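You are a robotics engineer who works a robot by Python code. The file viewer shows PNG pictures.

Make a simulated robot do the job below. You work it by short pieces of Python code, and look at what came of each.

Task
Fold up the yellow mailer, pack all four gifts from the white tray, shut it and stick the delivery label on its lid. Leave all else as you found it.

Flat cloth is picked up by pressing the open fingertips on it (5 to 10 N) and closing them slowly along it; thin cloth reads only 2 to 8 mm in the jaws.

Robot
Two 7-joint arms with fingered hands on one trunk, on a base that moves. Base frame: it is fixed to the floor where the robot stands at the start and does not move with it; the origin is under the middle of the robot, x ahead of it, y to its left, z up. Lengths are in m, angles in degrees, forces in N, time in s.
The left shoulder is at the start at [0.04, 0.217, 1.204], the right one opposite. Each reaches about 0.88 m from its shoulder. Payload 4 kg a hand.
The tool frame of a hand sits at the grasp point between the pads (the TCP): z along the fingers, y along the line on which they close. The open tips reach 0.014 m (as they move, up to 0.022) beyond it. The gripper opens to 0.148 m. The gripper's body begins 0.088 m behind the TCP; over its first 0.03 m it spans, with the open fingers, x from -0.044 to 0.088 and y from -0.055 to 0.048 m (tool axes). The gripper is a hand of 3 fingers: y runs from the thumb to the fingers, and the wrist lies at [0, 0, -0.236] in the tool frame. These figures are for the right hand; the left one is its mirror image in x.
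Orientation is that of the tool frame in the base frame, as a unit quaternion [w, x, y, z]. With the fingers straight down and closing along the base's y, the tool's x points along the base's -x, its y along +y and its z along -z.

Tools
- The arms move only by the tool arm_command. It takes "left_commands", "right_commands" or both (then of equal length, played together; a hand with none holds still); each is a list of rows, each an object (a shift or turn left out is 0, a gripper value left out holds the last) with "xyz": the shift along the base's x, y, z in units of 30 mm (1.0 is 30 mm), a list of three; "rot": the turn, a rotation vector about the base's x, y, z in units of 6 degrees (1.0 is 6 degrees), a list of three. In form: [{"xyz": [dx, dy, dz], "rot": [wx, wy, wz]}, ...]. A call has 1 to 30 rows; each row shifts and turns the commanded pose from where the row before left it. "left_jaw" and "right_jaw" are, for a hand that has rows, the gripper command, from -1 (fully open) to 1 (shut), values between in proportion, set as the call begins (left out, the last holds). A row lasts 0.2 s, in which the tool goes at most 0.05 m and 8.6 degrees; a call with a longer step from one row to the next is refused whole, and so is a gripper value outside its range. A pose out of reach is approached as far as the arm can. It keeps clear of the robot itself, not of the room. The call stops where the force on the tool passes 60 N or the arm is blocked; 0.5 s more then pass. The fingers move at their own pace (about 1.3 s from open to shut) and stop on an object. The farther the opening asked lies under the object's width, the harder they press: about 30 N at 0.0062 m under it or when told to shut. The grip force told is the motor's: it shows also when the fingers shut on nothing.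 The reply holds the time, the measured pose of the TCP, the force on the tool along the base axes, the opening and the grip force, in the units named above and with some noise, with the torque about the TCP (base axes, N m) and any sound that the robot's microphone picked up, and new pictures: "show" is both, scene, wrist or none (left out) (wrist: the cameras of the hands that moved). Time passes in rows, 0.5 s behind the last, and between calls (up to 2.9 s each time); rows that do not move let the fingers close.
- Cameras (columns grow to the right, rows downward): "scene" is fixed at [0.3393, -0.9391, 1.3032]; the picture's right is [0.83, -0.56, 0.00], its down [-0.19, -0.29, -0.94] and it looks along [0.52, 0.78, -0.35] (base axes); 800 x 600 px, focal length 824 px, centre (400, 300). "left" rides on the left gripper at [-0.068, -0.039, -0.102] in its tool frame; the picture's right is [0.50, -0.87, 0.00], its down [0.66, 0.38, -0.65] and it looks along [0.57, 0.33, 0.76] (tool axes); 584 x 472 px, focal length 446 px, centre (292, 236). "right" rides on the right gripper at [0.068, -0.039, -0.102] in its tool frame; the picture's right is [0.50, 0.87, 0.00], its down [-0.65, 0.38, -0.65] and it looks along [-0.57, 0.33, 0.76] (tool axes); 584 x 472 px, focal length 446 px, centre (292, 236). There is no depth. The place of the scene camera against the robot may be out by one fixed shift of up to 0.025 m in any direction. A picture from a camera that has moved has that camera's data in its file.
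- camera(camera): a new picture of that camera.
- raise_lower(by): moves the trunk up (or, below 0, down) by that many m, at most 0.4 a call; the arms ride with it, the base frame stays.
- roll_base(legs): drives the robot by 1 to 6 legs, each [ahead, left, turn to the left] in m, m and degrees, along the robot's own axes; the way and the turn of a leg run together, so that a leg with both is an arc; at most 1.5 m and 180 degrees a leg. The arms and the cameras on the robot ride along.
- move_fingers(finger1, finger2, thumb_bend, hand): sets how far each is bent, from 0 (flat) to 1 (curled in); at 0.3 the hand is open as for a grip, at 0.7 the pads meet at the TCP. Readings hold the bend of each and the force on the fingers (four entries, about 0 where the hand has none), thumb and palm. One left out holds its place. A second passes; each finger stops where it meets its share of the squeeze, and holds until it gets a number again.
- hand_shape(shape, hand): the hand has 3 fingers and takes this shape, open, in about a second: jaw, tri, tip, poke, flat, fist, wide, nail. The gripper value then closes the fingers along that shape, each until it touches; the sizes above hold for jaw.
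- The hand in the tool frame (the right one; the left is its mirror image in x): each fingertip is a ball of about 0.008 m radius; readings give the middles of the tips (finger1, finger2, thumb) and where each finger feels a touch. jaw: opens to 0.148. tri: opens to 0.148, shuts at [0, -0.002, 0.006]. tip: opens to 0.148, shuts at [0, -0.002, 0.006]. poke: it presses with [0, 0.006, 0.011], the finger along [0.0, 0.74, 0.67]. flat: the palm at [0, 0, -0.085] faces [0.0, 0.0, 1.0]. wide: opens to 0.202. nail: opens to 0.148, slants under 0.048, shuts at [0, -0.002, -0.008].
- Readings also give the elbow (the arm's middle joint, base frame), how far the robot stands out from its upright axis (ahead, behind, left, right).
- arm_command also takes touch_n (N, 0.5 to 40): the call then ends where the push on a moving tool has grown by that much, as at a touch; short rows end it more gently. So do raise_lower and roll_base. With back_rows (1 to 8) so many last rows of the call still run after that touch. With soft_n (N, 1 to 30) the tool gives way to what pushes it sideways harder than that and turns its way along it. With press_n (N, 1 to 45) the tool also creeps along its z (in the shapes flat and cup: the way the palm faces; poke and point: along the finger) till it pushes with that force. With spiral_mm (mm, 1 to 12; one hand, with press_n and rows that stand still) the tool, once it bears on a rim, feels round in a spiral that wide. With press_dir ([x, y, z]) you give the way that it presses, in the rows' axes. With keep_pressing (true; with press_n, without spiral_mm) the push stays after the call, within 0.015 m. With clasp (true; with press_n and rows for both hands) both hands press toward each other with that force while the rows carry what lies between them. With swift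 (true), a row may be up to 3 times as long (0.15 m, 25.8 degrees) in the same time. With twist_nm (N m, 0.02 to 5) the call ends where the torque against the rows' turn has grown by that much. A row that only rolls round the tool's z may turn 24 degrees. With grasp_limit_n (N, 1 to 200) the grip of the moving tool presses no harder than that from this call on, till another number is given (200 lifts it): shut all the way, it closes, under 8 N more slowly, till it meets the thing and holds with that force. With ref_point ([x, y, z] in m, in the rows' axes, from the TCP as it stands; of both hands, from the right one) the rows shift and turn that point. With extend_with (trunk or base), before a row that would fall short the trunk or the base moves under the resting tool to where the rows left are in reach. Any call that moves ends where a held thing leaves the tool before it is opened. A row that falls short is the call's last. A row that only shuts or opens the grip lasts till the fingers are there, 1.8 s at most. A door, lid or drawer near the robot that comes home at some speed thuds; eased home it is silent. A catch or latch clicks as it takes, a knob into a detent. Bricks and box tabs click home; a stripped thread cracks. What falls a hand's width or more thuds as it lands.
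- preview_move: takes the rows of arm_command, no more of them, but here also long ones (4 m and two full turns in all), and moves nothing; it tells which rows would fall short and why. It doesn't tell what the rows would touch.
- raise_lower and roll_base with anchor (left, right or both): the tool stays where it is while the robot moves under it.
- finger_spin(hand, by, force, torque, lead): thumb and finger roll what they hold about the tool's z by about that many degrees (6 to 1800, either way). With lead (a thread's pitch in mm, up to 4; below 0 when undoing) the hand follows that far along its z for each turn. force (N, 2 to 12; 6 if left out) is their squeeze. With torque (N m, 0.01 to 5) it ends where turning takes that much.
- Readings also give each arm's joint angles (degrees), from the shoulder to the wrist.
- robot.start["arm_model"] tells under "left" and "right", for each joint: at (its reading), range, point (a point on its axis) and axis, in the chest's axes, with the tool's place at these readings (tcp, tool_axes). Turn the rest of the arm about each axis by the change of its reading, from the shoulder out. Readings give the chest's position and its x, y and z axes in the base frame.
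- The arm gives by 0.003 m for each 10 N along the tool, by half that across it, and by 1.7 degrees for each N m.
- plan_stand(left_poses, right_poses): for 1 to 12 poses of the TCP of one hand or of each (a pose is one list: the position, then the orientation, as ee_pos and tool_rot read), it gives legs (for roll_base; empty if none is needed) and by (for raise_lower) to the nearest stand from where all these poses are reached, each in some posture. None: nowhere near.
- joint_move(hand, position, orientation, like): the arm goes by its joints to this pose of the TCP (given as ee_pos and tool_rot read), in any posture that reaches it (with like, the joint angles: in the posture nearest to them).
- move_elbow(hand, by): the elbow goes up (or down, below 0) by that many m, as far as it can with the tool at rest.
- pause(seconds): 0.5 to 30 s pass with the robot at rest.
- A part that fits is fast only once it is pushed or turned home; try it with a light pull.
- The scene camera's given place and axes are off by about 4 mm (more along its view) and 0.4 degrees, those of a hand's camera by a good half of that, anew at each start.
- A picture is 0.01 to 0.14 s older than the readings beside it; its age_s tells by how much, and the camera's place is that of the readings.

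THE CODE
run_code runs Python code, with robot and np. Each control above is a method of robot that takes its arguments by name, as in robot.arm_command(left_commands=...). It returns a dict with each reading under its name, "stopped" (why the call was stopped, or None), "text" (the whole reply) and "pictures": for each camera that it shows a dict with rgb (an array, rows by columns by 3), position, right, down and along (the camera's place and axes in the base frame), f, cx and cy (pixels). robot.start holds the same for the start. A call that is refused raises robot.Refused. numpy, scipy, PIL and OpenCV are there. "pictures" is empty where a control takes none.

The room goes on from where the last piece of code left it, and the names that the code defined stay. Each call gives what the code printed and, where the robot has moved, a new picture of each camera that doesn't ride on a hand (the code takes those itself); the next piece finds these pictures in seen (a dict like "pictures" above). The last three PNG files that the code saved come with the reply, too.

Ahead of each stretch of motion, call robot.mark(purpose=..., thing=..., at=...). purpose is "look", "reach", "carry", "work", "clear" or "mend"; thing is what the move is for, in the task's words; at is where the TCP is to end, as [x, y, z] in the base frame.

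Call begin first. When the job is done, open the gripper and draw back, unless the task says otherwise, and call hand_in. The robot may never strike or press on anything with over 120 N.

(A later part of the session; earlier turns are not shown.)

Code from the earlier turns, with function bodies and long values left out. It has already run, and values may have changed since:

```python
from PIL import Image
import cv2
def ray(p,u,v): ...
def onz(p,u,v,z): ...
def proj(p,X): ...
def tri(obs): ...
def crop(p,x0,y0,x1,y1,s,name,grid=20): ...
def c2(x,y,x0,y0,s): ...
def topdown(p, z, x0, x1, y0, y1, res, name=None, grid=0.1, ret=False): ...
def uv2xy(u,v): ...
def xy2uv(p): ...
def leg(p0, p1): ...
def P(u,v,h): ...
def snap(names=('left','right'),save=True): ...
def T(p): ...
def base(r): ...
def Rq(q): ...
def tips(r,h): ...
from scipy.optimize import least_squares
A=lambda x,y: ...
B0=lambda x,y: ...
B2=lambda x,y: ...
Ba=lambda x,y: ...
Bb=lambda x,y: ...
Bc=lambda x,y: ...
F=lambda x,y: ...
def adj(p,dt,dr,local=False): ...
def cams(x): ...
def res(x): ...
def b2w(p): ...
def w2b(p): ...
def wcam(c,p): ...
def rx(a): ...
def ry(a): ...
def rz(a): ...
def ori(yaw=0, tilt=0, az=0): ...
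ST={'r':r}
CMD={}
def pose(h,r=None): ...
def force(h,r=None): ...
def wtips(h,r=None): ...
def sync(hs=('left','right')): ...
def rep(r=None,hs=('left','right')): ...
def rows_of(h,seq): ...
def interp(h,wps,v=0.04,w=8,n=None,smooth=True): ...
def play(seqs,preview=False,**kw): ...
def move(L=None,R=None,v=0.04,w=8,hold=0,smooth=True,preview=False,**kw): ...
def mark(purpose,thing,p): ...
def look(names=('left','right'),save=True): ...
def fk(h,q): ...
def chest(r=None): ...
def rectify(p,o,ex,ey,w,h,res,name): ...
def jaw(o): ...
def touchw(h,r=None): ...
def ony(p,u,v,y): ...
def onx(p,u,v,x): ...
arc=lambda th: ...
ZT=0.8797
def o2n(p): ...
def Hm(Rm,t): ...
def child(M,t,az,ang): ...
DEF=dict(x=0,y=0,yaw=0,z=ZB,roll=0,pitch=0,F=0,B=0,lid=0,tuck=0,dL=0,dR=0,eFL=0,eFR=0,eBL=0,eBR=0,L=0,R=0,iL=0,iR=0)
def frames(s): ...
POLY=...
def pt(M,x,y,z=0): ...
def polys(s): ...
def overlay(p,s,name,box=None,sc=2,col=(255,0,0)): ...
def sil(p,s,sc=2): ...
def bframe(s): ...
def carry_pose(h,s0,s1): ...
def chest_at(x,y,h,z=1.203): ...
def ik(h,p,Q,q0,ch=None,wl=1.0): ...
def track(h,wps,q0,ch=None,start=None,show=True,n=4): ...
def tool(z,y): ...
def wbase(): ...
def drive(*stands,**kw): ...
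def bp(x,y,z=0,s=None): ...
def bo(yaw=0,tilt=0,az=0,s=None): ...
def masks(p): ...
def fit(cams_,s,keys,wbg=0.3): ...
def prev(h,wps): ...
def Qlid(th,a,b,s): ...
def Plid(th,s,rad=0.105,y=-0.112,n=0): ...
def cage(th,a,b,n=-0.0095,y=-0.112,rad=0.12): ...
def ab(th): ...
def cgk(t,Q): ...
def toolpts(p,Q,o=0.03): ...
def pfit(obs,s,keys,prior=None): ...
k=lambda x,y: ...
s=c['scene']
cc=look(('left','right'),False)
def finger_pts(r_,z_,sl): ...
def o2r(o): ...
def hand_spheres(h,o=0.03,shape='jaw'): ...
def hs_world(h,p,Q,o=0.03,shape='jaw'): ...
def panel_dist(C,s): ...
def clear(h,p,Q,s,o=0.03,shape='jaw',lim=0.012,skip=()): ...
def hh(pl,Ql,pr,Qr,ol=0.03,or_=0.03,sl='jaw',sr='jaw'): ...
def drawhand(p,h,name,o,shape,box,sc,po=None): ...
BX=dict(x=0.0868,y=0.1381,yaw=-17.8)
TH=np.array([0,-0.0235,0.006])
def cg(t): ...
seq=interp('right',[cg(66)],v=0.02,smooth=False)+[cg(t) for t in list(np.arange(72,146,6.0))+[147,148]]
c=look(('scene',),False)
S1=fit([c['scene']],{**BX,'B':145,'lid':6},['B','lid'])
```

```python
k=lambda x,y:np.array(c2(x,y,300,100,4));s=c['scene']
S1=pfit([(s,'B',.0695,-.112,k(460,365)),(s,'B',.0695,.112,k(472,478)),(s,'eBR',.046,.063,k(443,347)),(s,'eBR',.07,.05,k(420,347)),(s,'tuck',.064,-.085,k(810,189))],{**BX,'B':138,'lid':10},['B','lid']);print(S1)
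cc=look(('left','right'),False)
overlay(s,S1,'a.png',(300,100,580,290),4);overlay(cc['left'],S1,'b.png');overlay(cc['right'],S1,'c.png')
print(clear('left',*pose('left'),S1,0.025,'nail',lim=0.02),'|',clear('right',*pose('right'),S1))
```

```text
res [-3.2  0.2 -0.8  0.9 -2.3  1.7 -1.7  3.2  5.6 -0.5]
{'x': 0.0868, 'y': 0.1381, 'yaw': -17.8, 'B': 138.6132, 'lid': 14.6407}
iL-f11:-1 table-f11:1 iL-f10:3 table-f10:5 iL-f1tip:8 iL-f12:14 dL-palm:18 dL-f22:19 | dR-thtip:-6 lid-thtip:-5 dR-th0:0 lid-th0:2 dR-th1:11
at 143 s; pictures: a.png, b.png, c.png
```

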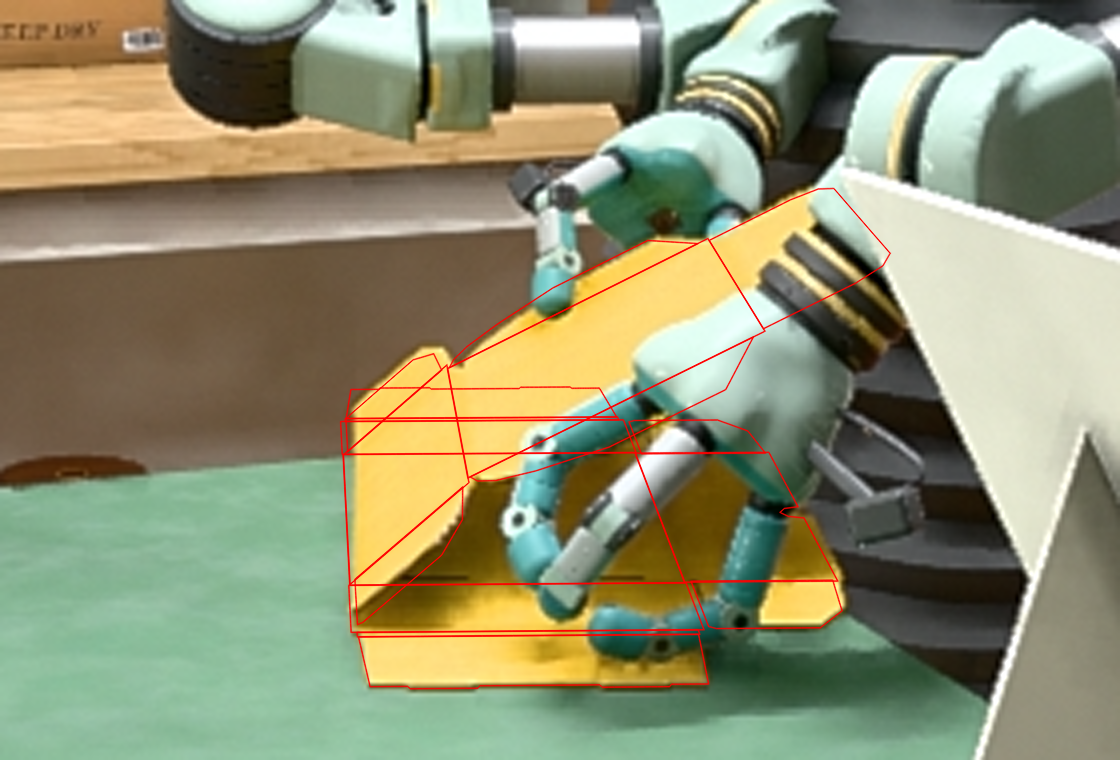

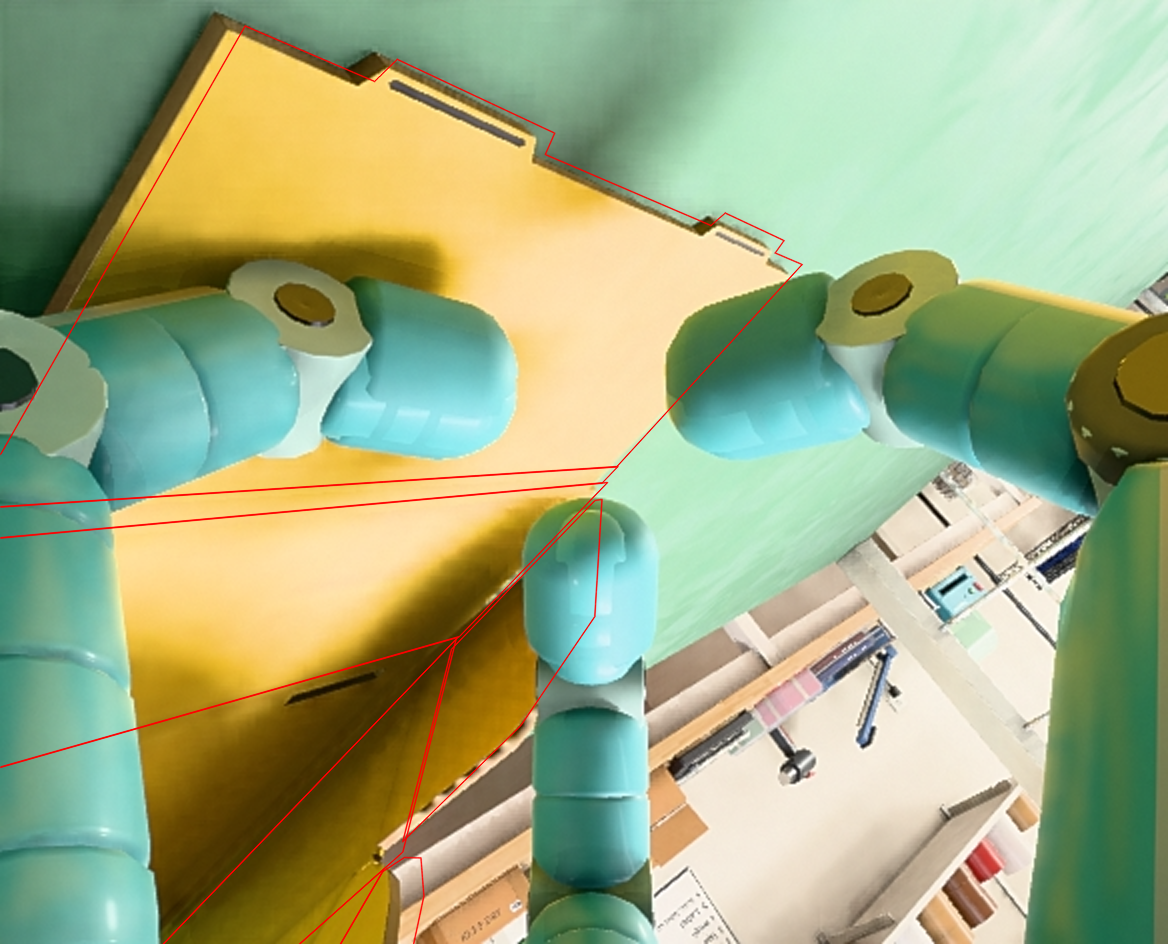

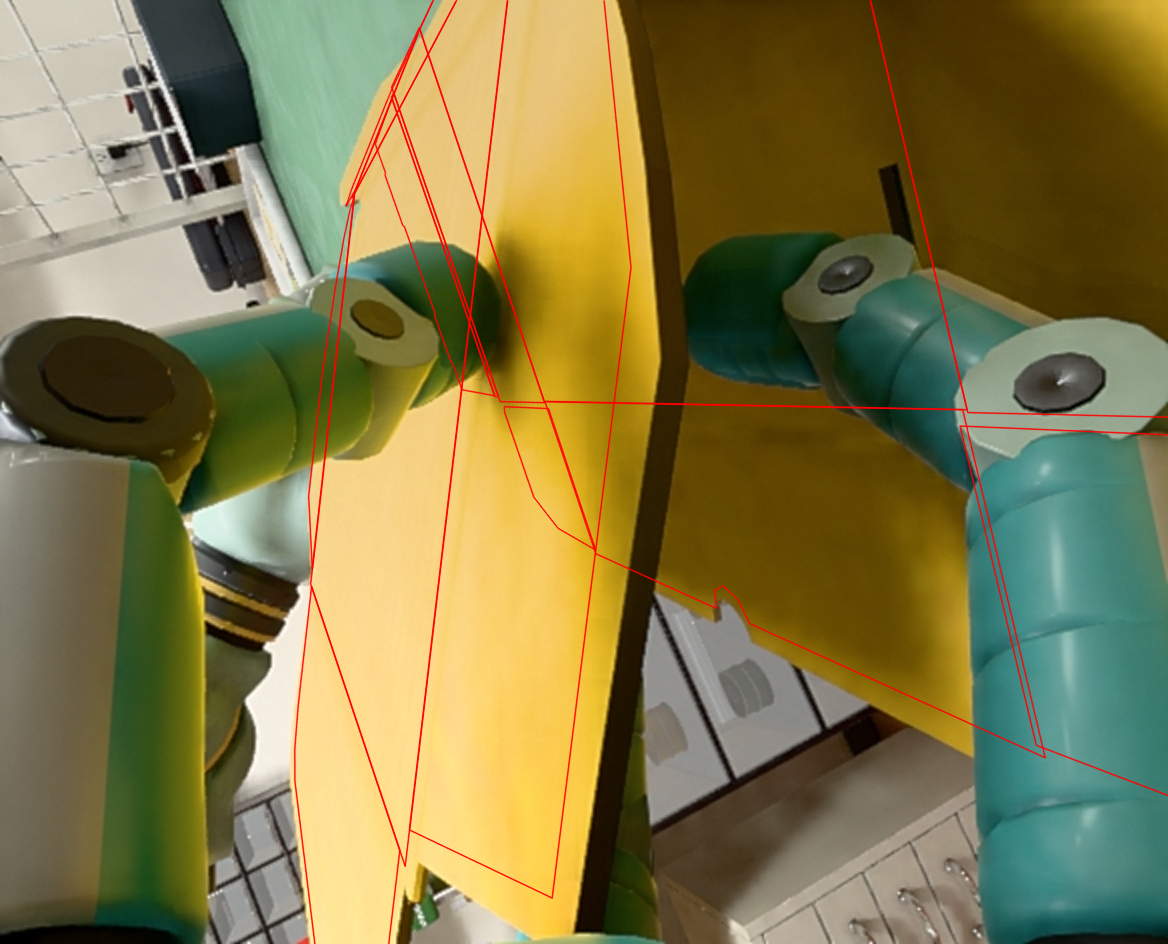

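```python
mark('clear','back wall of the yellow mailer',cg(76)[0]+bframe(BX)[:3,:3]@[0,-0.09,0.01])
play({'right':[cg(t) for t in list(np.arange(144,78,-7.5))+[78]]});rep(hs=['right'])
p,Q=CMD['right']
move(R=[(p+bframe(BX)[:3,:3]@[0.005,-0.09,0.012],Q)],v=0.03,right_jaw=jaw(0.06));rep(hs=['right'])
c=look(('scene','right'),False);s=c['scene']
S1=fit([s,c['right']],{**BX,'B':72,'lid':5},['B','lid']);print(S1)
overlay(s,S1,'a.png',(280,30,560,290),4);overlay(c['right'],S1,'b.png')
```

```text
R p [0.1348 0.0048 1.0128] z [ 0.19  0.8  -0.57] y [-0.92  0.34  0.18] F [ 0.7 -0.2  0.5] M [ 0.03  0.02 -0.01] open 0.0303 grip 0.1 jaw [0.61, 0.62, 0.62] ff [0.0, 0.1, 0.0, 0.1, 0.3, 0.0]
   tips [[0.1175, 0.0033, 0.9946], [0.1318, 0.0244, 1.0277], [0.1582, 0.001, 1.005]] elbow [ 0.181 -0.435  1.229] q [84.2, 52.7, -108.4, 131.8, 31.2, -47.8, 5.1]
t | 146.4 | chest | [-0.325 -0.187  1.261] | left_still pressing with: 18 | left_touch: [[-0.0408, 0.0232, -0.009], -, -] | right_touch: [-, -, [-0.0008, -0.0158, 0.0058]] | right joints allow a turn about the tool's z of: [210.0, -220.0]
R p [ 0.112  -0.082   1.0244] z [ 0.19  0.8  -0.57] y [-0.92  0.35  0.18] F [0.2 0.3 0.3] M [ 0.02  0.   -0.01] open 0.0601 grip 0.0 jaw [0.54, 0.54, 0.54] ff [0.0, 0.0, 0.0, 0.0, 0.0, 0.0]
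   tips [[0.0841, -0.0874, 0.9984], [0.1064, -0.0543, 1.0509], [0.1473, -0.0902, 1.0147]] elbow [ 0.142 -0.527  1.235] q [84.0, 68.3, -110.6, 143.9, 28.9, -45.7, -0.3]
t | 147.9 | chest | [-0.325 -0.188  1.261] | left_still pressing with: 18 | left_touch: [[-0.04, 0.0226, -0.0097], -, -] | right joints allow a turn about the tool's z of: [190.0, -200.0]
{'x': 0.0868, 'y': 0.1381, 'yaw': -17.8, 'B': 71.7586, 'lid': -4.3539}
at 148 s; pictures: scene, a.png, b.png
```

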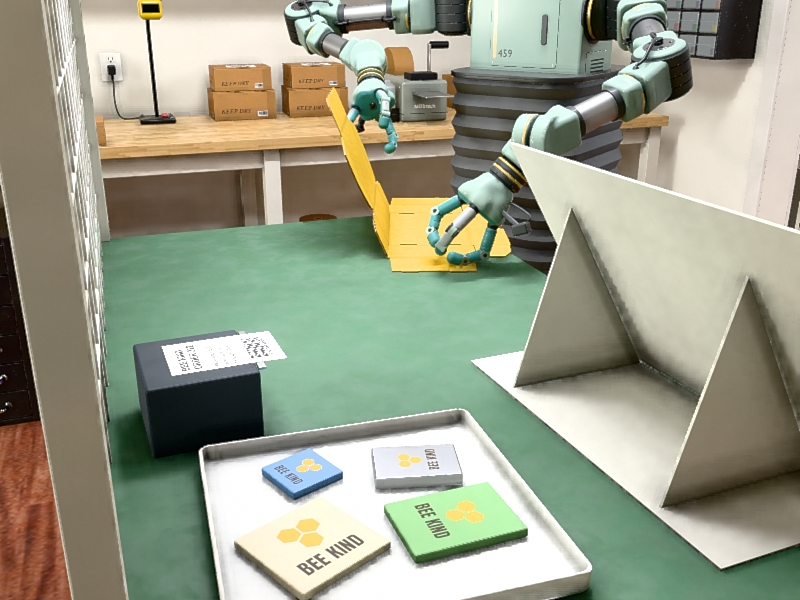

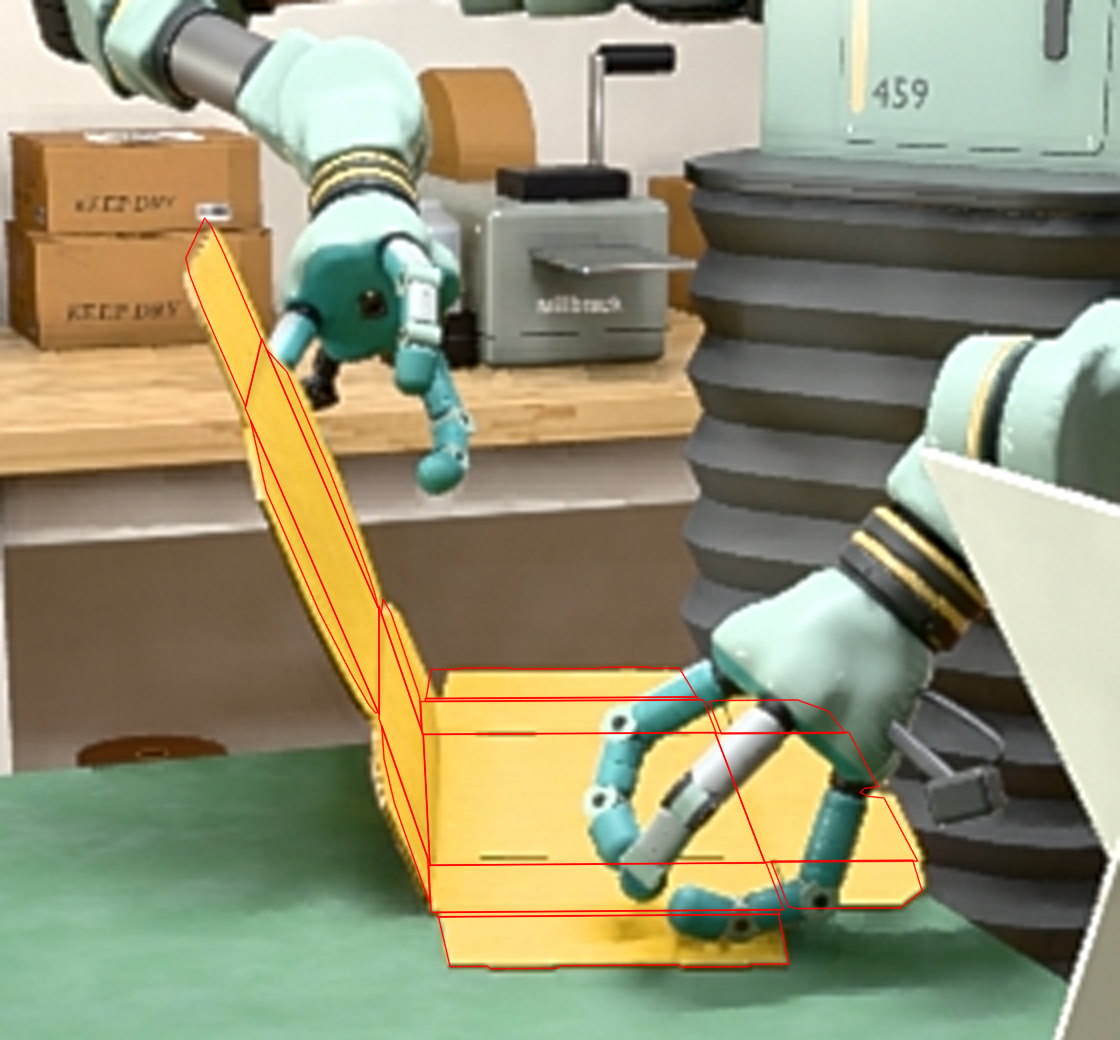

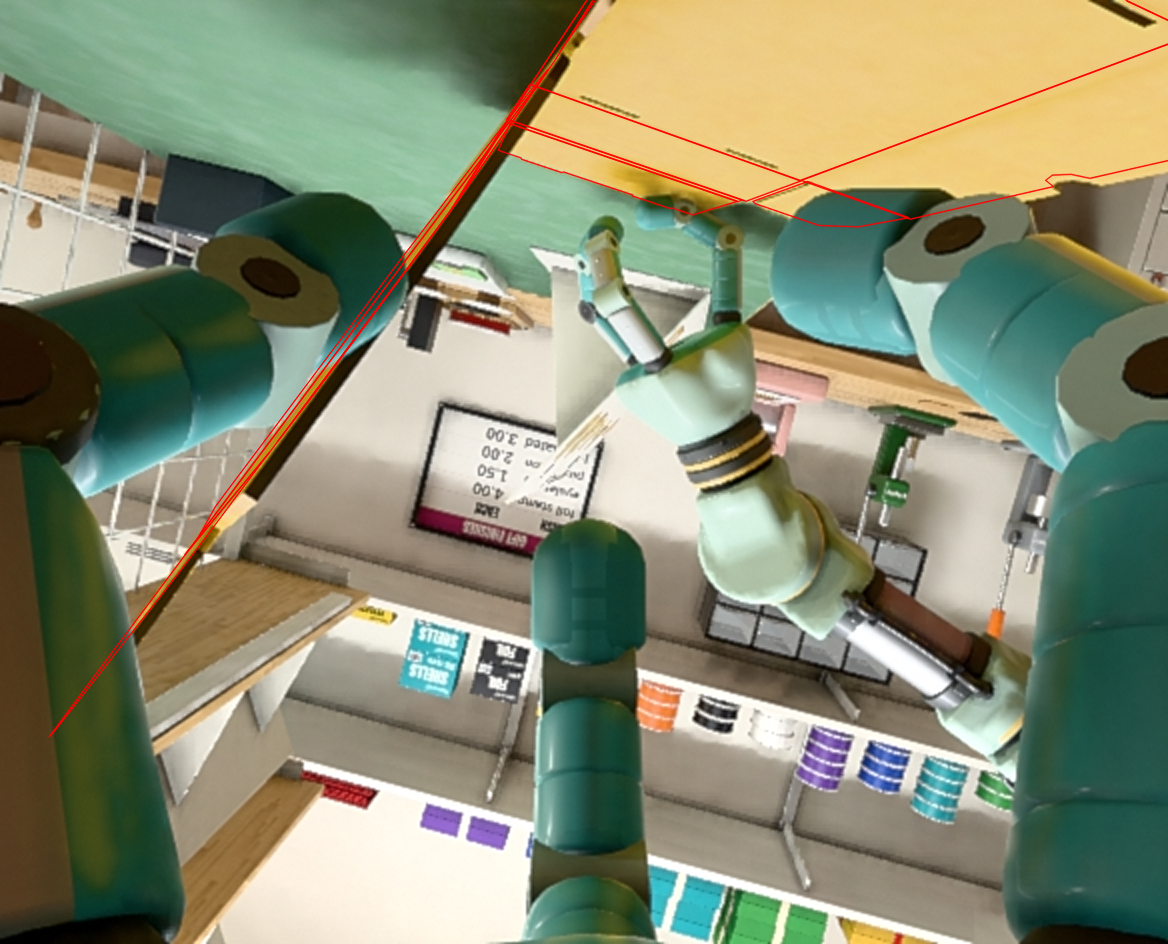

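```python
k=lambda x,y:np.array(c2(x,y,280,30,4))
S1=pfit([(s,'iL',.066,-.068,k(450,965)),(s,'iL',.066,.068,k(789,963)),(s,'iR',.066,.068,k(445,672)),(s,'iR',.066,-.068,k(696,673)),(s,'eFL',.07,.05,k(910,904)),(s,'eBR',.046,.063,k(388,600)),(s,'tuck',.064,-.085,k(207,226)),(s,'base',.039,.109,k(514,857))],{**BX,'B':67,'lid':0},['x','y','yaw','B','lid']);print(S1)
BX=dict(x=S1['x'],y=S1['y'],yaw=S1['yaw'],B=67,lid=0)
def tipoff(h,n,o):
    az={'f1':30 if h=='right' else 150,'f2':150 if h=='right' else 30,'th':270}[n];r_=o2r(o)
    return np.array([r_*np.cos(np.radians(az)),r_*np.sin(np.radians(az)),0.006])
QLp=bo(180,10,270);pLp=bp(0.025,0.04,0.0035)
def fw(th,n=-0.0105,rad=0.056,y=-0.072,tilt=40):
    Q=bo(58,tilt,32);return pt(frames({**BX,'F':th})['F'],rad,-y,n)-Q@tipoff('right','f1',0.045),Q
def fwt(th): return fw(th,tilt=np.interp(th,[0,70,138],[42,38,28]))
print('pre',clear('right',*fw(0,-0.014,0.095,tilt=42),BX,0.045))
for th in (0,20,50,80,110,125,138):
    st={**BX,'F':th};print(th,clear('right',*fwt(th),st,0.045),'| L',clear('left',pLp,QLp,st,0.025,'nail',skip=('base',),lim=0.008),'|',hh(pLp,QLp,*fwt(th),0.025,0.045,'nail'))
wpre=[(bp(-0.12,-0.24,0.11),bo(75,45,70)),(bp(-0.19,-0.12,0.05),bo(58,42,35)),fw(0,-0.014,0.092,tilt=42)]
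for a in wpre: print(clear('right',*a,BX,0.045,lim=0.03))
prev('right',wpre+[fwt(t) for t in(0,45,90,138)]);prev('left',[(pLp+[0,0,0.03],QLp),(pLp,QLp)])
```

```text
res [ 0.4 -0.1  0.2  0.1  0.4 -0.9 -0.2 -1.3 -1.4  1.   0.1  0.3 -0.4 -1.2  0.3  0.6]
{'x': 0.0819, 'y': 0.138, 'yaw': -18.6975, 'B': 67.5695, 'lid': -0.5505}
pre F-thtip:8
0 F-f10:-1 F-f11:-1 F-f1tip:0 F-thtip:11 | L table-thtip:2 table-th0:3 table-th1:4 | f12-f2tip:90
20 F-f1tip:0 F-f10:2 F-f11:4 | L table-thtip:2 table-th0:3 table-th1:4 | f12-f2tip:86
50 F-f1tip:1 F-f10:4 F-f11:11 | L table-thtip:2 table-th0:3 table-th1:4 | f12-f2tip:75
80 F-f1tip:1 F-f10:6 F-f2tip:11 | L table-thtip:2 table-th0:3 table-th1:4 | f12-f2tip:60
110 F-f1tip:1 F-f10:7 F-f2tip:12 | L table-thtip:2 table-th0:3 table-th1:4 | f12-f2tip:44
125 F-f1tip:1 F-f10:7 | L table-thtip:2 F-f12:2 table-th0:3 table-th1:4 | f12-f2tip:38
138 F-f1tip:0 F-f10:6 | L F-f11:-6 F-f12:-4 table-thtip:2 table-th0:3 table-th1:4 | f12-f21:33


F-thtip:8 F-f2tip:11 F-th0:13 F-f20:18 F-f1tip:19 F-th1:22 F-f10:24 eFR-th0:27 eFR-th1:28 eFR-thtip:28 F-f21:30
right hand would fall short: row 1, 2, 3, 4, 5, 6 (row 1: joint 4 at its end (1 is at the shoulder); short by 0.224 m and 21.0 degrees; another posture of the arm reaches the last pose; with extend_with the robot looks for a place from which the rows are in reach)
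right fingertips at the last pose, as now bent (base frame): [[1.29, 0.329, 0.924], [1.237, 0.301, 0.952], [1.242, 0.367, 0.95]]
every row is in reach
left fingertips at the last pose, as now bent (base frame): [[1.188, 0.272, 0.887], [1.159, 0.29, 0.889], [1.158, 0.256, 0.883]]
at 148 s; pictures: scene
```

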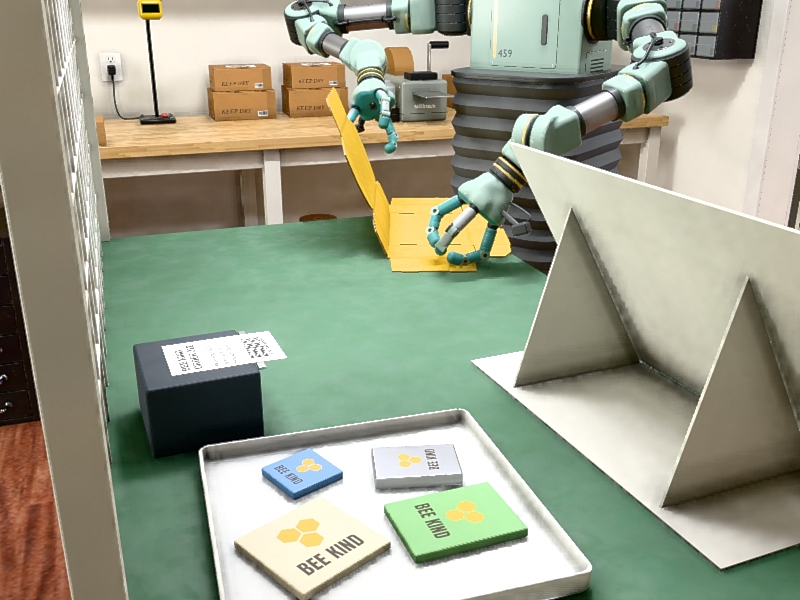

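```python
def emul(stand):
    b=wbase();M=Hm(rz(b[2]),[b[0],b[1],0])@np.linalg.inv(Hm(rz(stand[2]),[stand[0],stand[1],0]))
    return lambda p,Q:((M@np.r_[p,1])[:3],M[:3,:3]@Q)
def ride(h,stand):
    b=wbase();M=Hm(rz(stand[2]),[stand[0],stand[1],0])@np.linalg.inv(Hm(rz(b[2]),[b[0],b[1],0]));p,Q=pose(h)
    return (M@np.r_[p,1])[:3],M[:3,:3]@Q
def tob(p,s=None): return (np.linalg.inv(bframe(s or BX))@np.r_[p,1])[:3]
pLp=bp(0.037,0.04,0.0035)
wr=[fw(0,-0.014,0.095,tilt=42)]+[fwt(t) for t in(0,45,90,138,70)]+[(bp(-0.1,-0.24,0.1),bo(60,45,70)),(bp(0,-0.22,0.06),bo(60,55,90)),(bp(0,-0.1,0.06),bo(60,55,90)),(bp(0,-0.26,0.03),bo(0,42,90)),(bp(0,-0.22,0.01),bo(0,42,90)),(bp(0,-0.08,0.15),bo(0,35,90)),(bp(0,-0.1,0.05),bo(0,0,90))]
for stand in [(-0.50,0.17,-2),(-0.47,0.10,8)]:
    E=emul(stand);print(stand,'R rides to',tob(ride('right',stand)[0]),'L',tob(ride('left',stand)[0]))
    prev('right',[E(*a) for a in wr]);prev('left',[E(pLp+[0,0,0.03],QLp),E(pLp,QLp)])
    _=track('right',wr,ST['r']['right_joint angles'],chest_at(*stand,1.26))
```

```text
(-0.5, 0.17, -2) R rides to [-0.1101 -0.1874  0.1424] L [0.0582 0.2249 0.0238]
right hand would fall short: row 1 (row 1: joint 4 at its end (1 is at the shoulder); short by 0.162 m and 27.0 degrees; another posture of the arm reaches the last pose; with extend_with the robot looks for a place from which the rows are in reach)
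right fingertips at the last pose, as now bent (base frame): [[1.166, 0.401, 0.926], [1.1, 0.397, 0.926], [1.129, 0.456, 0.926]]
every row is in reach
left fingertips at the last pose, as now bent (base frame): [[1.12, 0.288, 0.887], [1.086, 0.286, 0.889], [1.104, 0.258, 0.883]]
r [-0.082  0.126  0.893] err 2.2 q [  65.   23. -107.  131.   49. -112.   19.] elb [-0.16 -0.18  1.11] wr [-0.24  0.09  1.07]
r [-0.046  0.114  0.897] err 0.0 q [  64.   27. -102.  127.   47. -103.    7.] elb [-0.17 -0.2   1.11] wr [-0.2   0.08  1.07]
r [-0.036  0.111  0.938] err 0.0 q [  68.   28.  -96.  129.   59. -106.    5.] elb [-0.16 -0.2   1.13] wr [-0.18  0.08  1.12]
r [0.    0.1   0.961] err 0.0 q [  73.   29.  -91.  122.   69. -100.   -5.] elb [-0.15 -0.21  1.16] wr [-0.13  0.07  1.15]
r [0.046 0.086 0.947] err 0.0 q [ 73.  28. -88. 108.  76. -92. -21.] elb [-0.15 -0.2   1.17] wr [-0.06  0.06  1.15]
r [-0.018  0.105  0.955] err 0.0 q [  69.   29.  -91.  127.   64. -105.   -0.] elb [-0.16 -0.21  1.14] wr [-0.16  0.07  1.14]
r [-0.09  -0.057  0.982] err 0.0 q [ 62.  75. -83. 132.  76. -41. -62.] elb [-0.37 -0.4   1.21] wr [-0.19 -0.19  1.15]
r [ 0.011 -0.07   0.942] err 0.0 q [  50.   59.  -66.   90.  136.  -55. -115.] elb [-0.31 -0.35  1.14] wr [-0.05 -0.25  1.08]
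r [0.05  0.043 0.942] err 0.0 q [ 53.  45. -66.  90. 118. -51. -97.] elb [-0.24 -0.29  1.11] wr [-0.01 -0.14  1.08]
r [-0.001 -0.108  0.912] err 0.0 q [ 57.  61. -75.  91. 126. -58. -45.] elb [-0.3  -0.36  1.16] wr [-0.05 -0.26  1.09]
r [ 0.011 -0.07   0.892] err 0.0 q [ 54.  55. -72.  90. 120. -57. -41.] elb [-0.28 -0.34  1.13] wr [-0.04 -0.22  1.07]
r [0.056 0.062 1.032] err 0.0 q [ 78.  40. -79.  95. 114. -72.  -1.] elb [-0.18 -0.27  1.21] wr [ 0.01 -0.07  1.22]
r [0.05  0.043 0.932] err 0.0 q [ 83.  22. -96.  80. 114. -97.  15.] elb [-0.13 -0.17  1.22] wr [0.05 0.04 1.17]
(-0.47, 0.1, 8) R rides to [-0.0607 -0.1652  0.1424] L [0.0334 0.27   0.0238]
right hand would fall short: row 1, 2, 7, 8 (row 1: joint 4 at its end (1 is at the shoulder); short by 0.183 m and 32.0 degrees; another posture of the arm reaches the last pose; with extend_with the robot looks for a place from which the rows are in reach)
right fingertips at the last pose, as now bent (base frame): [[1.199, 0.431, 0.926], [1.133, 0.439, 0.926], [1.173, 0.492, 0.926]]
every row is in reach
left fingertips at the last pose, as now bent (base frame): [[1.134, 0.329, 0.887], [1.1, 0.332, 0.889], [1.113, 0.301, 0.883]]
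r [-0.082  0.126  0.893] err 9.2 q [  68.   14. -115.  133.   65. -132.   50.] elb [-0.06 -0.13  1.12] wr [-0.24  0.09  1.07]
r [-0.046  0.114  0.897] err 0.0 q [  67.   21. -110.  131.   59. -122.   36.] elb [-0.07 -0.17  1.12] wr [-0.2   0.08  1.07]
r [-0.036  0.111  0.938] err 0.0 q [  73.   22. -104.  134.   69. -123.   34.] elb [-0.06 -0.17  1.15] wr [-0.18  0.08  1.12]
r [0.    0.1   0.961] err 0.0 q [  77.   27.  -99.  129.   74. -112.   20.] elb [-0.05 -0.2   1.18] wr [-0.13  0.07  1.15]
r [0.046 0.086 0.947] err 0.0 q [  76.   30.  -93.  117.   78. -101.    1.] elb [-0.06 -0.22  1.18] wr [-0.06  0.06  1.15]
r [-0.018  0.105  0.955] err 0.0 q [  74.   25. -100.  132.   72. -120.   27.] elb [-0.06 -0.19  1.16] wr [-0.16  0.07  1.14]
r [-0.09  -0.057  0.982] err 15.5 q [  95.   79. -129.  144.   41.  -34.  -26.] elb [-0.26 -0.45  1.25] wr [-0.18 -0.2   1.14]
r [ 0.011 -0.07   0.942] err 0.0 q [  61.   73.  -91.  111.  130.  -25. -116.] elb [-0.23 -0.43  1.2 ] wr [-0.05 -0.25  1.08]
r [0.05  0.043 0.942] err 0.0 q [ 69.  56. -97. 108.  95. -20. -77.] elb [-0.15 -0.36  1.18] wr [-0.01 -0.14  1.08]
r [-0.001 -0.108  0.912] err 0.0 q [ 68.  74. -98. 112. 111. -34. -34.] elb [-0.23 -0.43  1.21] wr [-0.05 -0.26  1.09]
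r [ 0.011 -0.07   0.892] err 0.0 q [ 64.  67. -95. 110. 101. -32. -25.] elb [-0.21 -0.41  1.19] wr [-0.04 -0.22  1.07]
r [0.056 0.062 1.032] err 0.0 q [ 87.  48. -93. 112. 102. -60.  17.] elb [-0.1  -0.32  1.25] wr [ 0.01 -0.07  1.22]
r [0.05  0.043 0.932] err 0.0 q [  88.   28. -105.   95.  113.  -89.   30.] elb [-0.05 -0.21  1.24] wr [0.05 0.04 1.17]
at 148 s; pictures: scene
```

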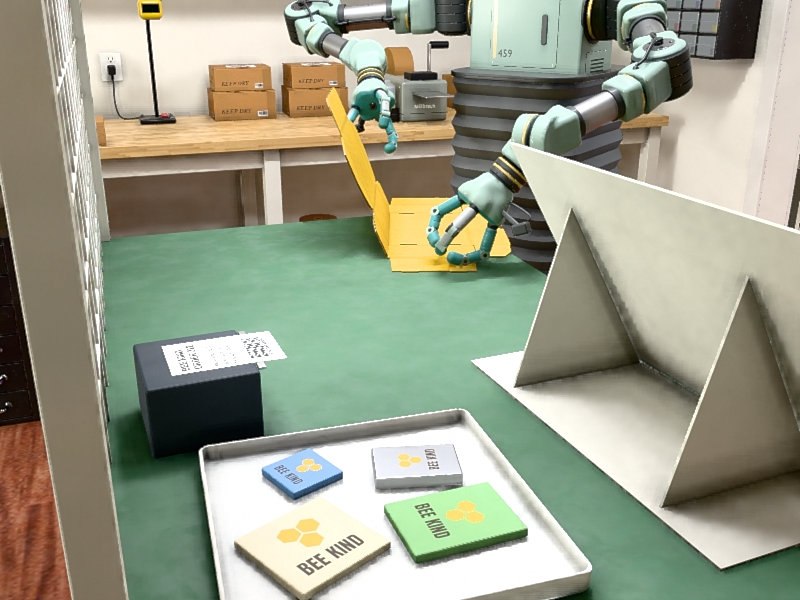

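```python
stand=(-0.50,0.175,-3)
def drive_path(stand,n=8):
    b=wbase();l=leg(b,stand);out=[]
    for t in np.linspace(0,1,n+1):
        th=np.radians(l[2]*t)
        A=np.array([[np.sin(th),-(1-np.cos(th))],[1-np.cos(th),np.sin(th)]])/th if abs(th)>1e-9 else np.eye(2)
        d=rz(b[2])[:2,:2]@(A@(np.array(l[:2])*t));out.append((b[0]+d[0],b[1]+d[1],b[2]+l[2]*t))
    return out
def ride2(pQ,st):
    b=wbase();M=Hm(rz(st[2]),[st[0],st[1],0])@np.linalg.inv(Hm(rz(b[2]),[b[0],b[1],0]));return (M@np.r_[pQ[0],1])[:3],M[:3,:3]@pQ[1]
Lup=(bp(-0.07,0.19,0.09),bo(185,28,-10))
for st in drive_path(stand):
    a=ride2(pose('right'),st);b_=ride2(Lup,st);print(tob(a[0]),clear('right',*a,BX,0.06,lim=0.03),'|',tob(b_[0]),clear('left',*b_,BX,0.025,'nail',lim=0.03))
QLp=bo(210,12,315);pLp=bp(0.03,0.04,0.0035)
for th in (110,125,138):
    st={**BX,'F':th};print(th,clear('left',pLp,QLp,st,0.025,'nail',lim=0.012),'|',hh(pLp,QLp,*fwt(th),0.025,0.045,'nail'))
E=emul(stand)
prev('right',[E(*a) for a in [(bp(-0.12,-0.12,0.10),bo(62,25,60)),(bp(-0.16,-0.08,0.05),bo(58,30,35)),fw(0,-0.014,0.095,tilt=40),fwt(0),fwt(60),fwt(138)]])
_=track('left',[(pLp,QLp)],ST['r']['left_joint angles'],chest_at(*stand,1.26))
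```

```text
[ 0.099  -0.1988  0.1424] dR-thtip:23 dR-th0:28 | [-0.07  0.19  0.09] 
[ 0.0729 -0.2053  0.1424]  | [-0.064   0.1959  0.09  ] 
[ 0.0464 -0.2097  0.1424]  | [-0.0575  0.2013  0.09  ] 
[ 0.0196 -0.2119  0.1424]  | [-0.0506  0.2062  0.09  ] 
[-0.0073 -0.212   0.1424]  | [-0.0433  0.2104  0.09  ] 
[-0.0341 -0.2098  0.1424]  | [-0.0357  0.2141  0.09  ] 
[-0.0607 -0.2055  0.1424]  | [-0.0279  0.2172  0.09  ] 
[-0.0868 -0.199   0.1424]  | [-0.0198  0.2196  0.09  ] 
[-0.1123 -0.1905  0.1424]  | [-0.0115  0.2213  0.09  ] 
110 base-thtip:-1 base-th0:-0 base-th1:0 table-thtip:1 table-th0:2 table-th1:2 base-f1tip:4 B-f21:5 base-f2tip:6 base-f10:7 B-f22:7 base-f20:9 base-f11:11 B-f20:11 | f12-f2tip:39
125 base-thtip:-1 base-th0:-0 base-th1:0 table-thtip:1 table-th0:2 table-th1:2 base-f1tip:4 B-f21:5 base-f2tip:6 base-f10:7 B-f22:7 base-f20:9 base-f11:11 B-f20:11 | f12-f2tip:27
138 base-thtip:-1 base-th0:-0 base-th1:0 table-thtip:1 table-th0:2 table-th1:2 base-f1tip:4 B-f21:5 base-f2tip:6 base-f10:7 B-f22:7 base-f20:9 base-f11:11 B-f20:11 F-f12:11 F-th2:11 | f12-f2tip:17
every row is in reach
right fingertips at the last pose, as now bent (base frame): [[1.178, 0.391, 0.924], [1.153, 0.337, 0.952], [1.117, 0.392, 0.95]]
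l [0.123 0.166 0.886] err 0.0 q [  79.    9. -100.   56. -110.   74.  131.] elb [-0.09  0.4   1.19] wr [0.1  0.21 1.12]
at 148 s; pictures: scene
```

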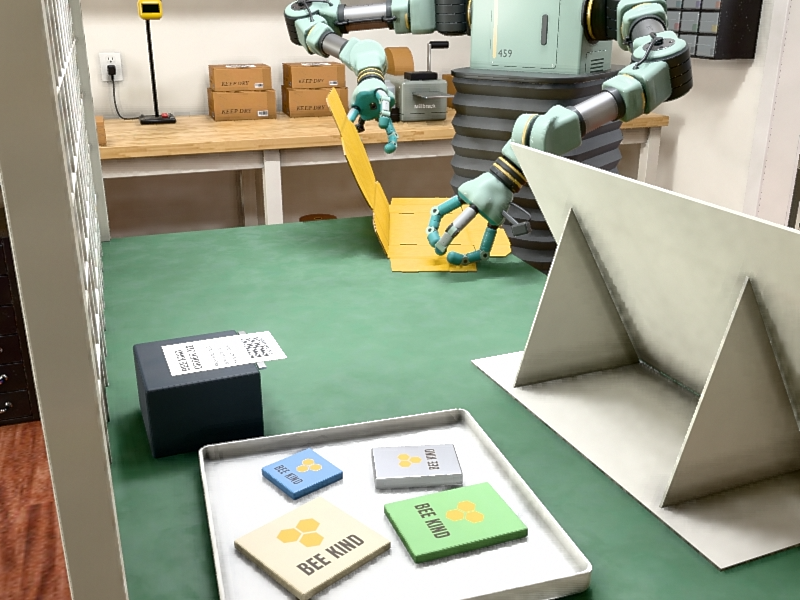

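```python
mark('reach','front wall of the yellow mailer',fwt(0)[0])
sync();move(L=[(CMD['left'][0]+[0,0,0.03],None),Lup],left_jaw=jaw(0.01))
drive(stand)
c=look(('scene','left','right'),False);s=c['scene']
S1=fit([s,c['left']],BX,['x','y','yaw']);print(S1)
overlay(s,S1,'a.png',(280,30,560,290),4);overlay(c['left'],S1,'b.png');overlay(c['right'],S1,'c.png');rep()
```

```text
[[-0.0692, 0.4035, -37.25]]
base [-0.499  0.189 -3.25 ] None
{'x': 0.081, 'y': 0.1396, 'yaw': -19.2846, 'B': 67, 'lid': 0}
L p [0.14   0.3616 0.9629] z [ 0.2  -0.44 -0.88] y [-0.79 -0.6   0.12] F [-0.4 -0.   0.1] M [ 0.02 -0.    0.03] open 0.01 grip 0.0 nail [0.72, 0.72, 0.61] ff [0.0, 0.0, 0.0, 0.0, 0.0, 0.0]
   tips [[0.1278, 0.3687, 0.9658], [0.1403, 0.3537, 0.9759], [0.1491, 0.373, 0.9689]] elbow [-0.145  0.603  1.248] q [88.7, 40.9, -105.5, 74.9, -84.5, 57.7, 51.5]
R p [-0.0871  0.0031  1.0241] z [ 0.63  0.52 -0.57] y [-0.52  0.83  0.18] F [ 0.8 -0.1  0.9] M [-0.02  0.    0.01] open 0.0601 grip 0.0 jaw [0.54, 0.54, 0.54] ff [0.0, 0.1, 0.1, 0.1, 0.0, 0.1]
   tips [[-0.1126, 0.0158, 0.9982], [-0.0747, 0.0285, 1.0506], [-0.0638, -0.0248, 1.0143]] elbow [-0.334 -0.371  1.238] q [84.0, 68.5, -110.6, 144.3, 28.9, -45.9, -0.2]
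t | 152.6 | chest | [-0.497  0.184  1.264]
at 153 s; pictures: scene, a.png, b.png, c.png
```

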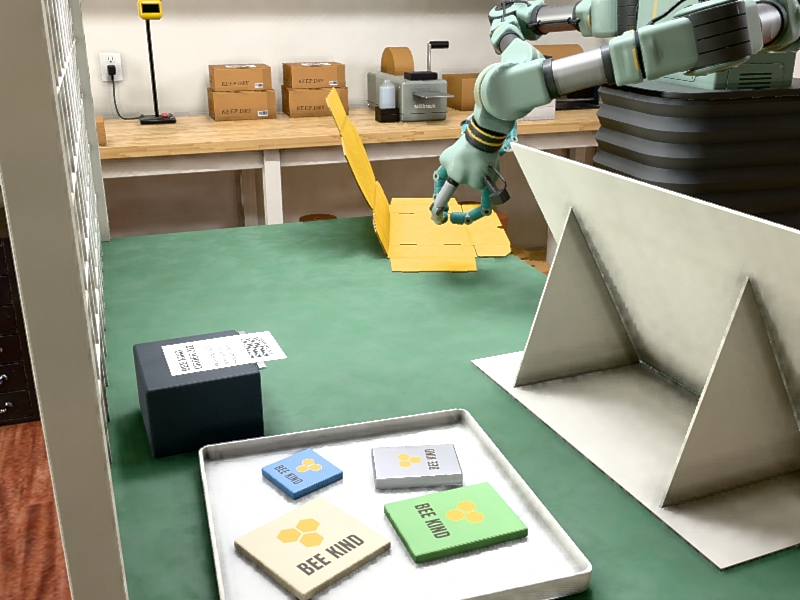

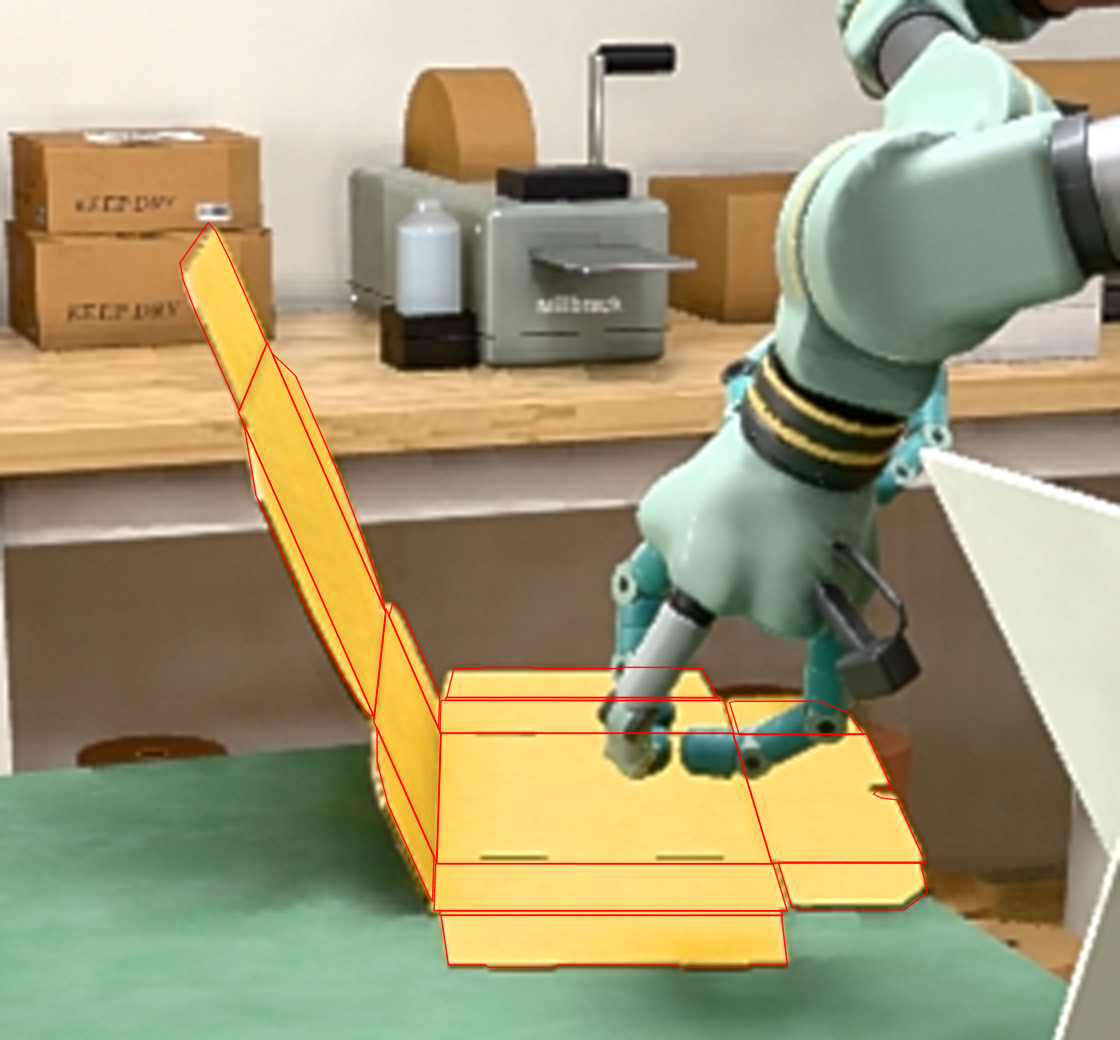

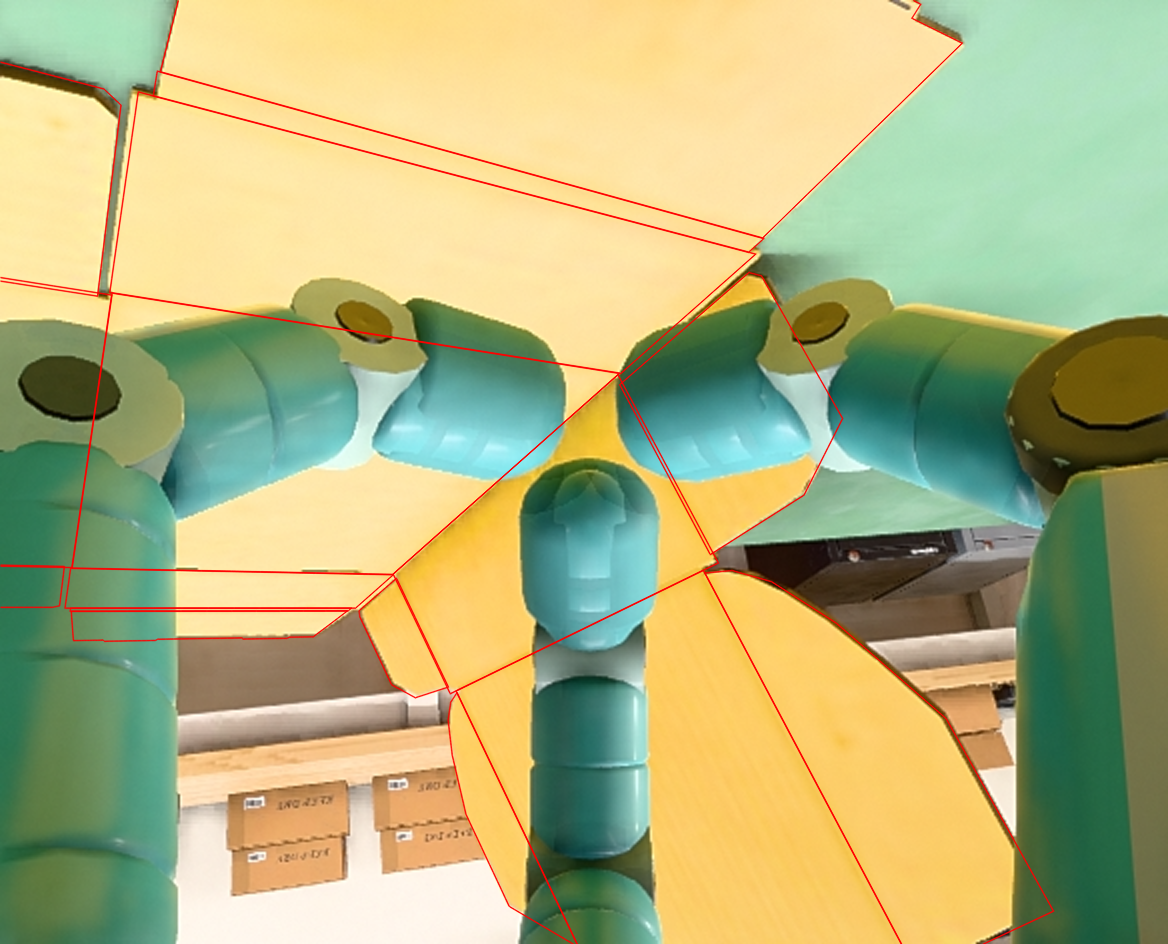

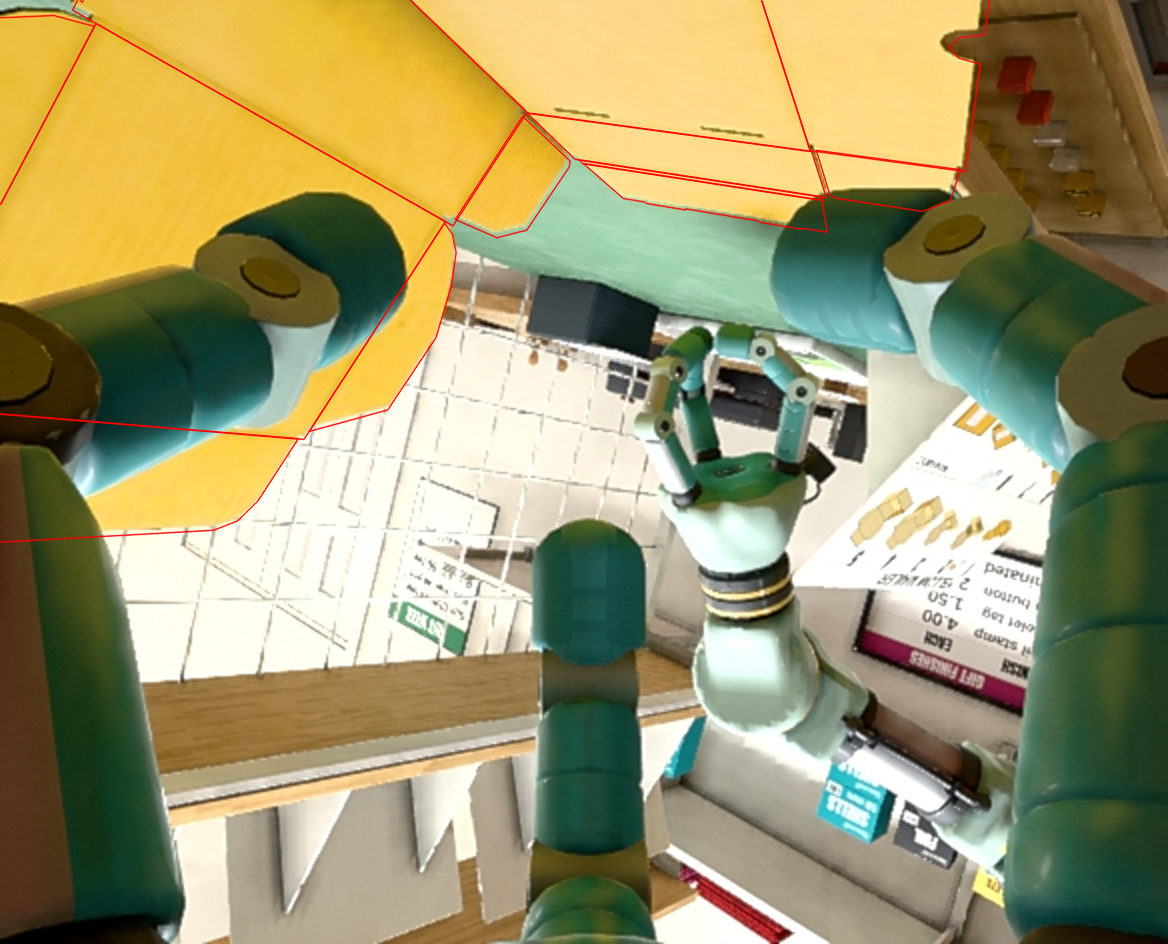

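```python
BX=dict(x=0.0813,y=0.139,yaw=-19.1,B=67,lid=0)
QLp=bo(210,10,315);pLp=bp(0.018,0.052,0.002)
wR=[(bp(-0.125,-0.12,0.10),bo(62,25,60)),(bp(-0.165,-0.08,0.05),bo(58,32,35)),fw(0,-0.016,0.096,tilt=40)]
prev('right',wR+[fwt(0),fwt(60),fwt(134)])
mark('reach','front wall of the yellow mailer',wR[-1][0])
move(L=[(pLp+[0,0.02,0.05],QLp),(pLp+[0,0,0.004],QLp)],R=wR,right_jaw=jaw(0.045),v=0.035)
mark('work','yellow mailer (hold its base down)',pLp)
play({'left':[(pLp,QLp)]*6},press_n=24,press_dir=[0,0,-1],keep_pressing=True);rep();print(touchw('left'),ST['r']['left_fingertips'],ST['r']['right_fingertips'])
print(tob(wtips('right')[0]))
c=look(('right',),False);overlay(c['right'],BX,'c.png')
```

```text
every row is in reach
right fingertips at the last pose, as now bent (base frame): [[1.295, 0.324, 0.927], [1.242, 0.296, 0.955], [1.248, 0.362, 0.953]]
L p [0.1152 0.1854 0.882 ] z [ 0.08 -0.15 -0.98] y [ 0.18 -0.97  0.17] F [-3.6  4.4 25.4] M [0.33 0.18 0.05] open 0.0109 grip 0.0 nail [0.73, 0.72, 0.61] ff [3.5, 0.1, 0.0, 0.1, 21.1, 0.1]
   tips [[0.1052, 0.1778, 0.8904], [0.1282, 0.1828, 0.892], [0.113, 0.1971, 0.8905]] elbow [-0.088  0.405  1.222] q [85.4, 8.0, -114.0, 57.8, -96.7, 66.8, 133.7]
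R p [-0.087   0.1283  0.8915] z [ 0.63  0.14 -0.77] y [-0.53  0.8  -0.29] F [-0.2 -0.7 -0.3] M [ 0.   -0.01 -0.01] open 0.0445 grip 0.1 jaw [0.58, 0.58, 0.58] ff [0.0, 0.0, 0.0, 0.0, 0.0, 0.1]
   tips [[-0.106, 0.1253, 0.8675], [-0.0763, 0.1559, 0.8974], [-0.0676, 0.1046, 0.8953]] elbow [-0.127 -0.129  1.198] q [82.7, 16.1, -127.9, 131.3, 49.5, -100.7, 34.0]
t | 158.2 | chest | [-0.502  0.188  1.261] | left_mean force: [1.61, -4.46, 18.92] | left_still pressing with: 24 | left_touch: [[-0.0088, -0.0002, -0.0012], -, [-0.0033, -0.014, -0.0025]] | right_mean force: [0.15, -0.05, -0.01] | left joints allow a turn about the tool's z of: [300.0, -40.0]
[[0.1065, 0.1841, 0.8827], None, [0.1093, 0.1987, 0.882]] [[-0.0108, 0.0069, -0.0079], [0.0127, 0.0065, -0.0084], [0.0005, -0.0104, -0.0104]] [[0.0265, 0.0145, 0.006], [-0.0256, 0.0148, 0.0059], [0.0005, -0.0302, 0.006]]
[-0.1725 -0.0743 -0.0145]
at 158 s; pictures: scene, c.png
```

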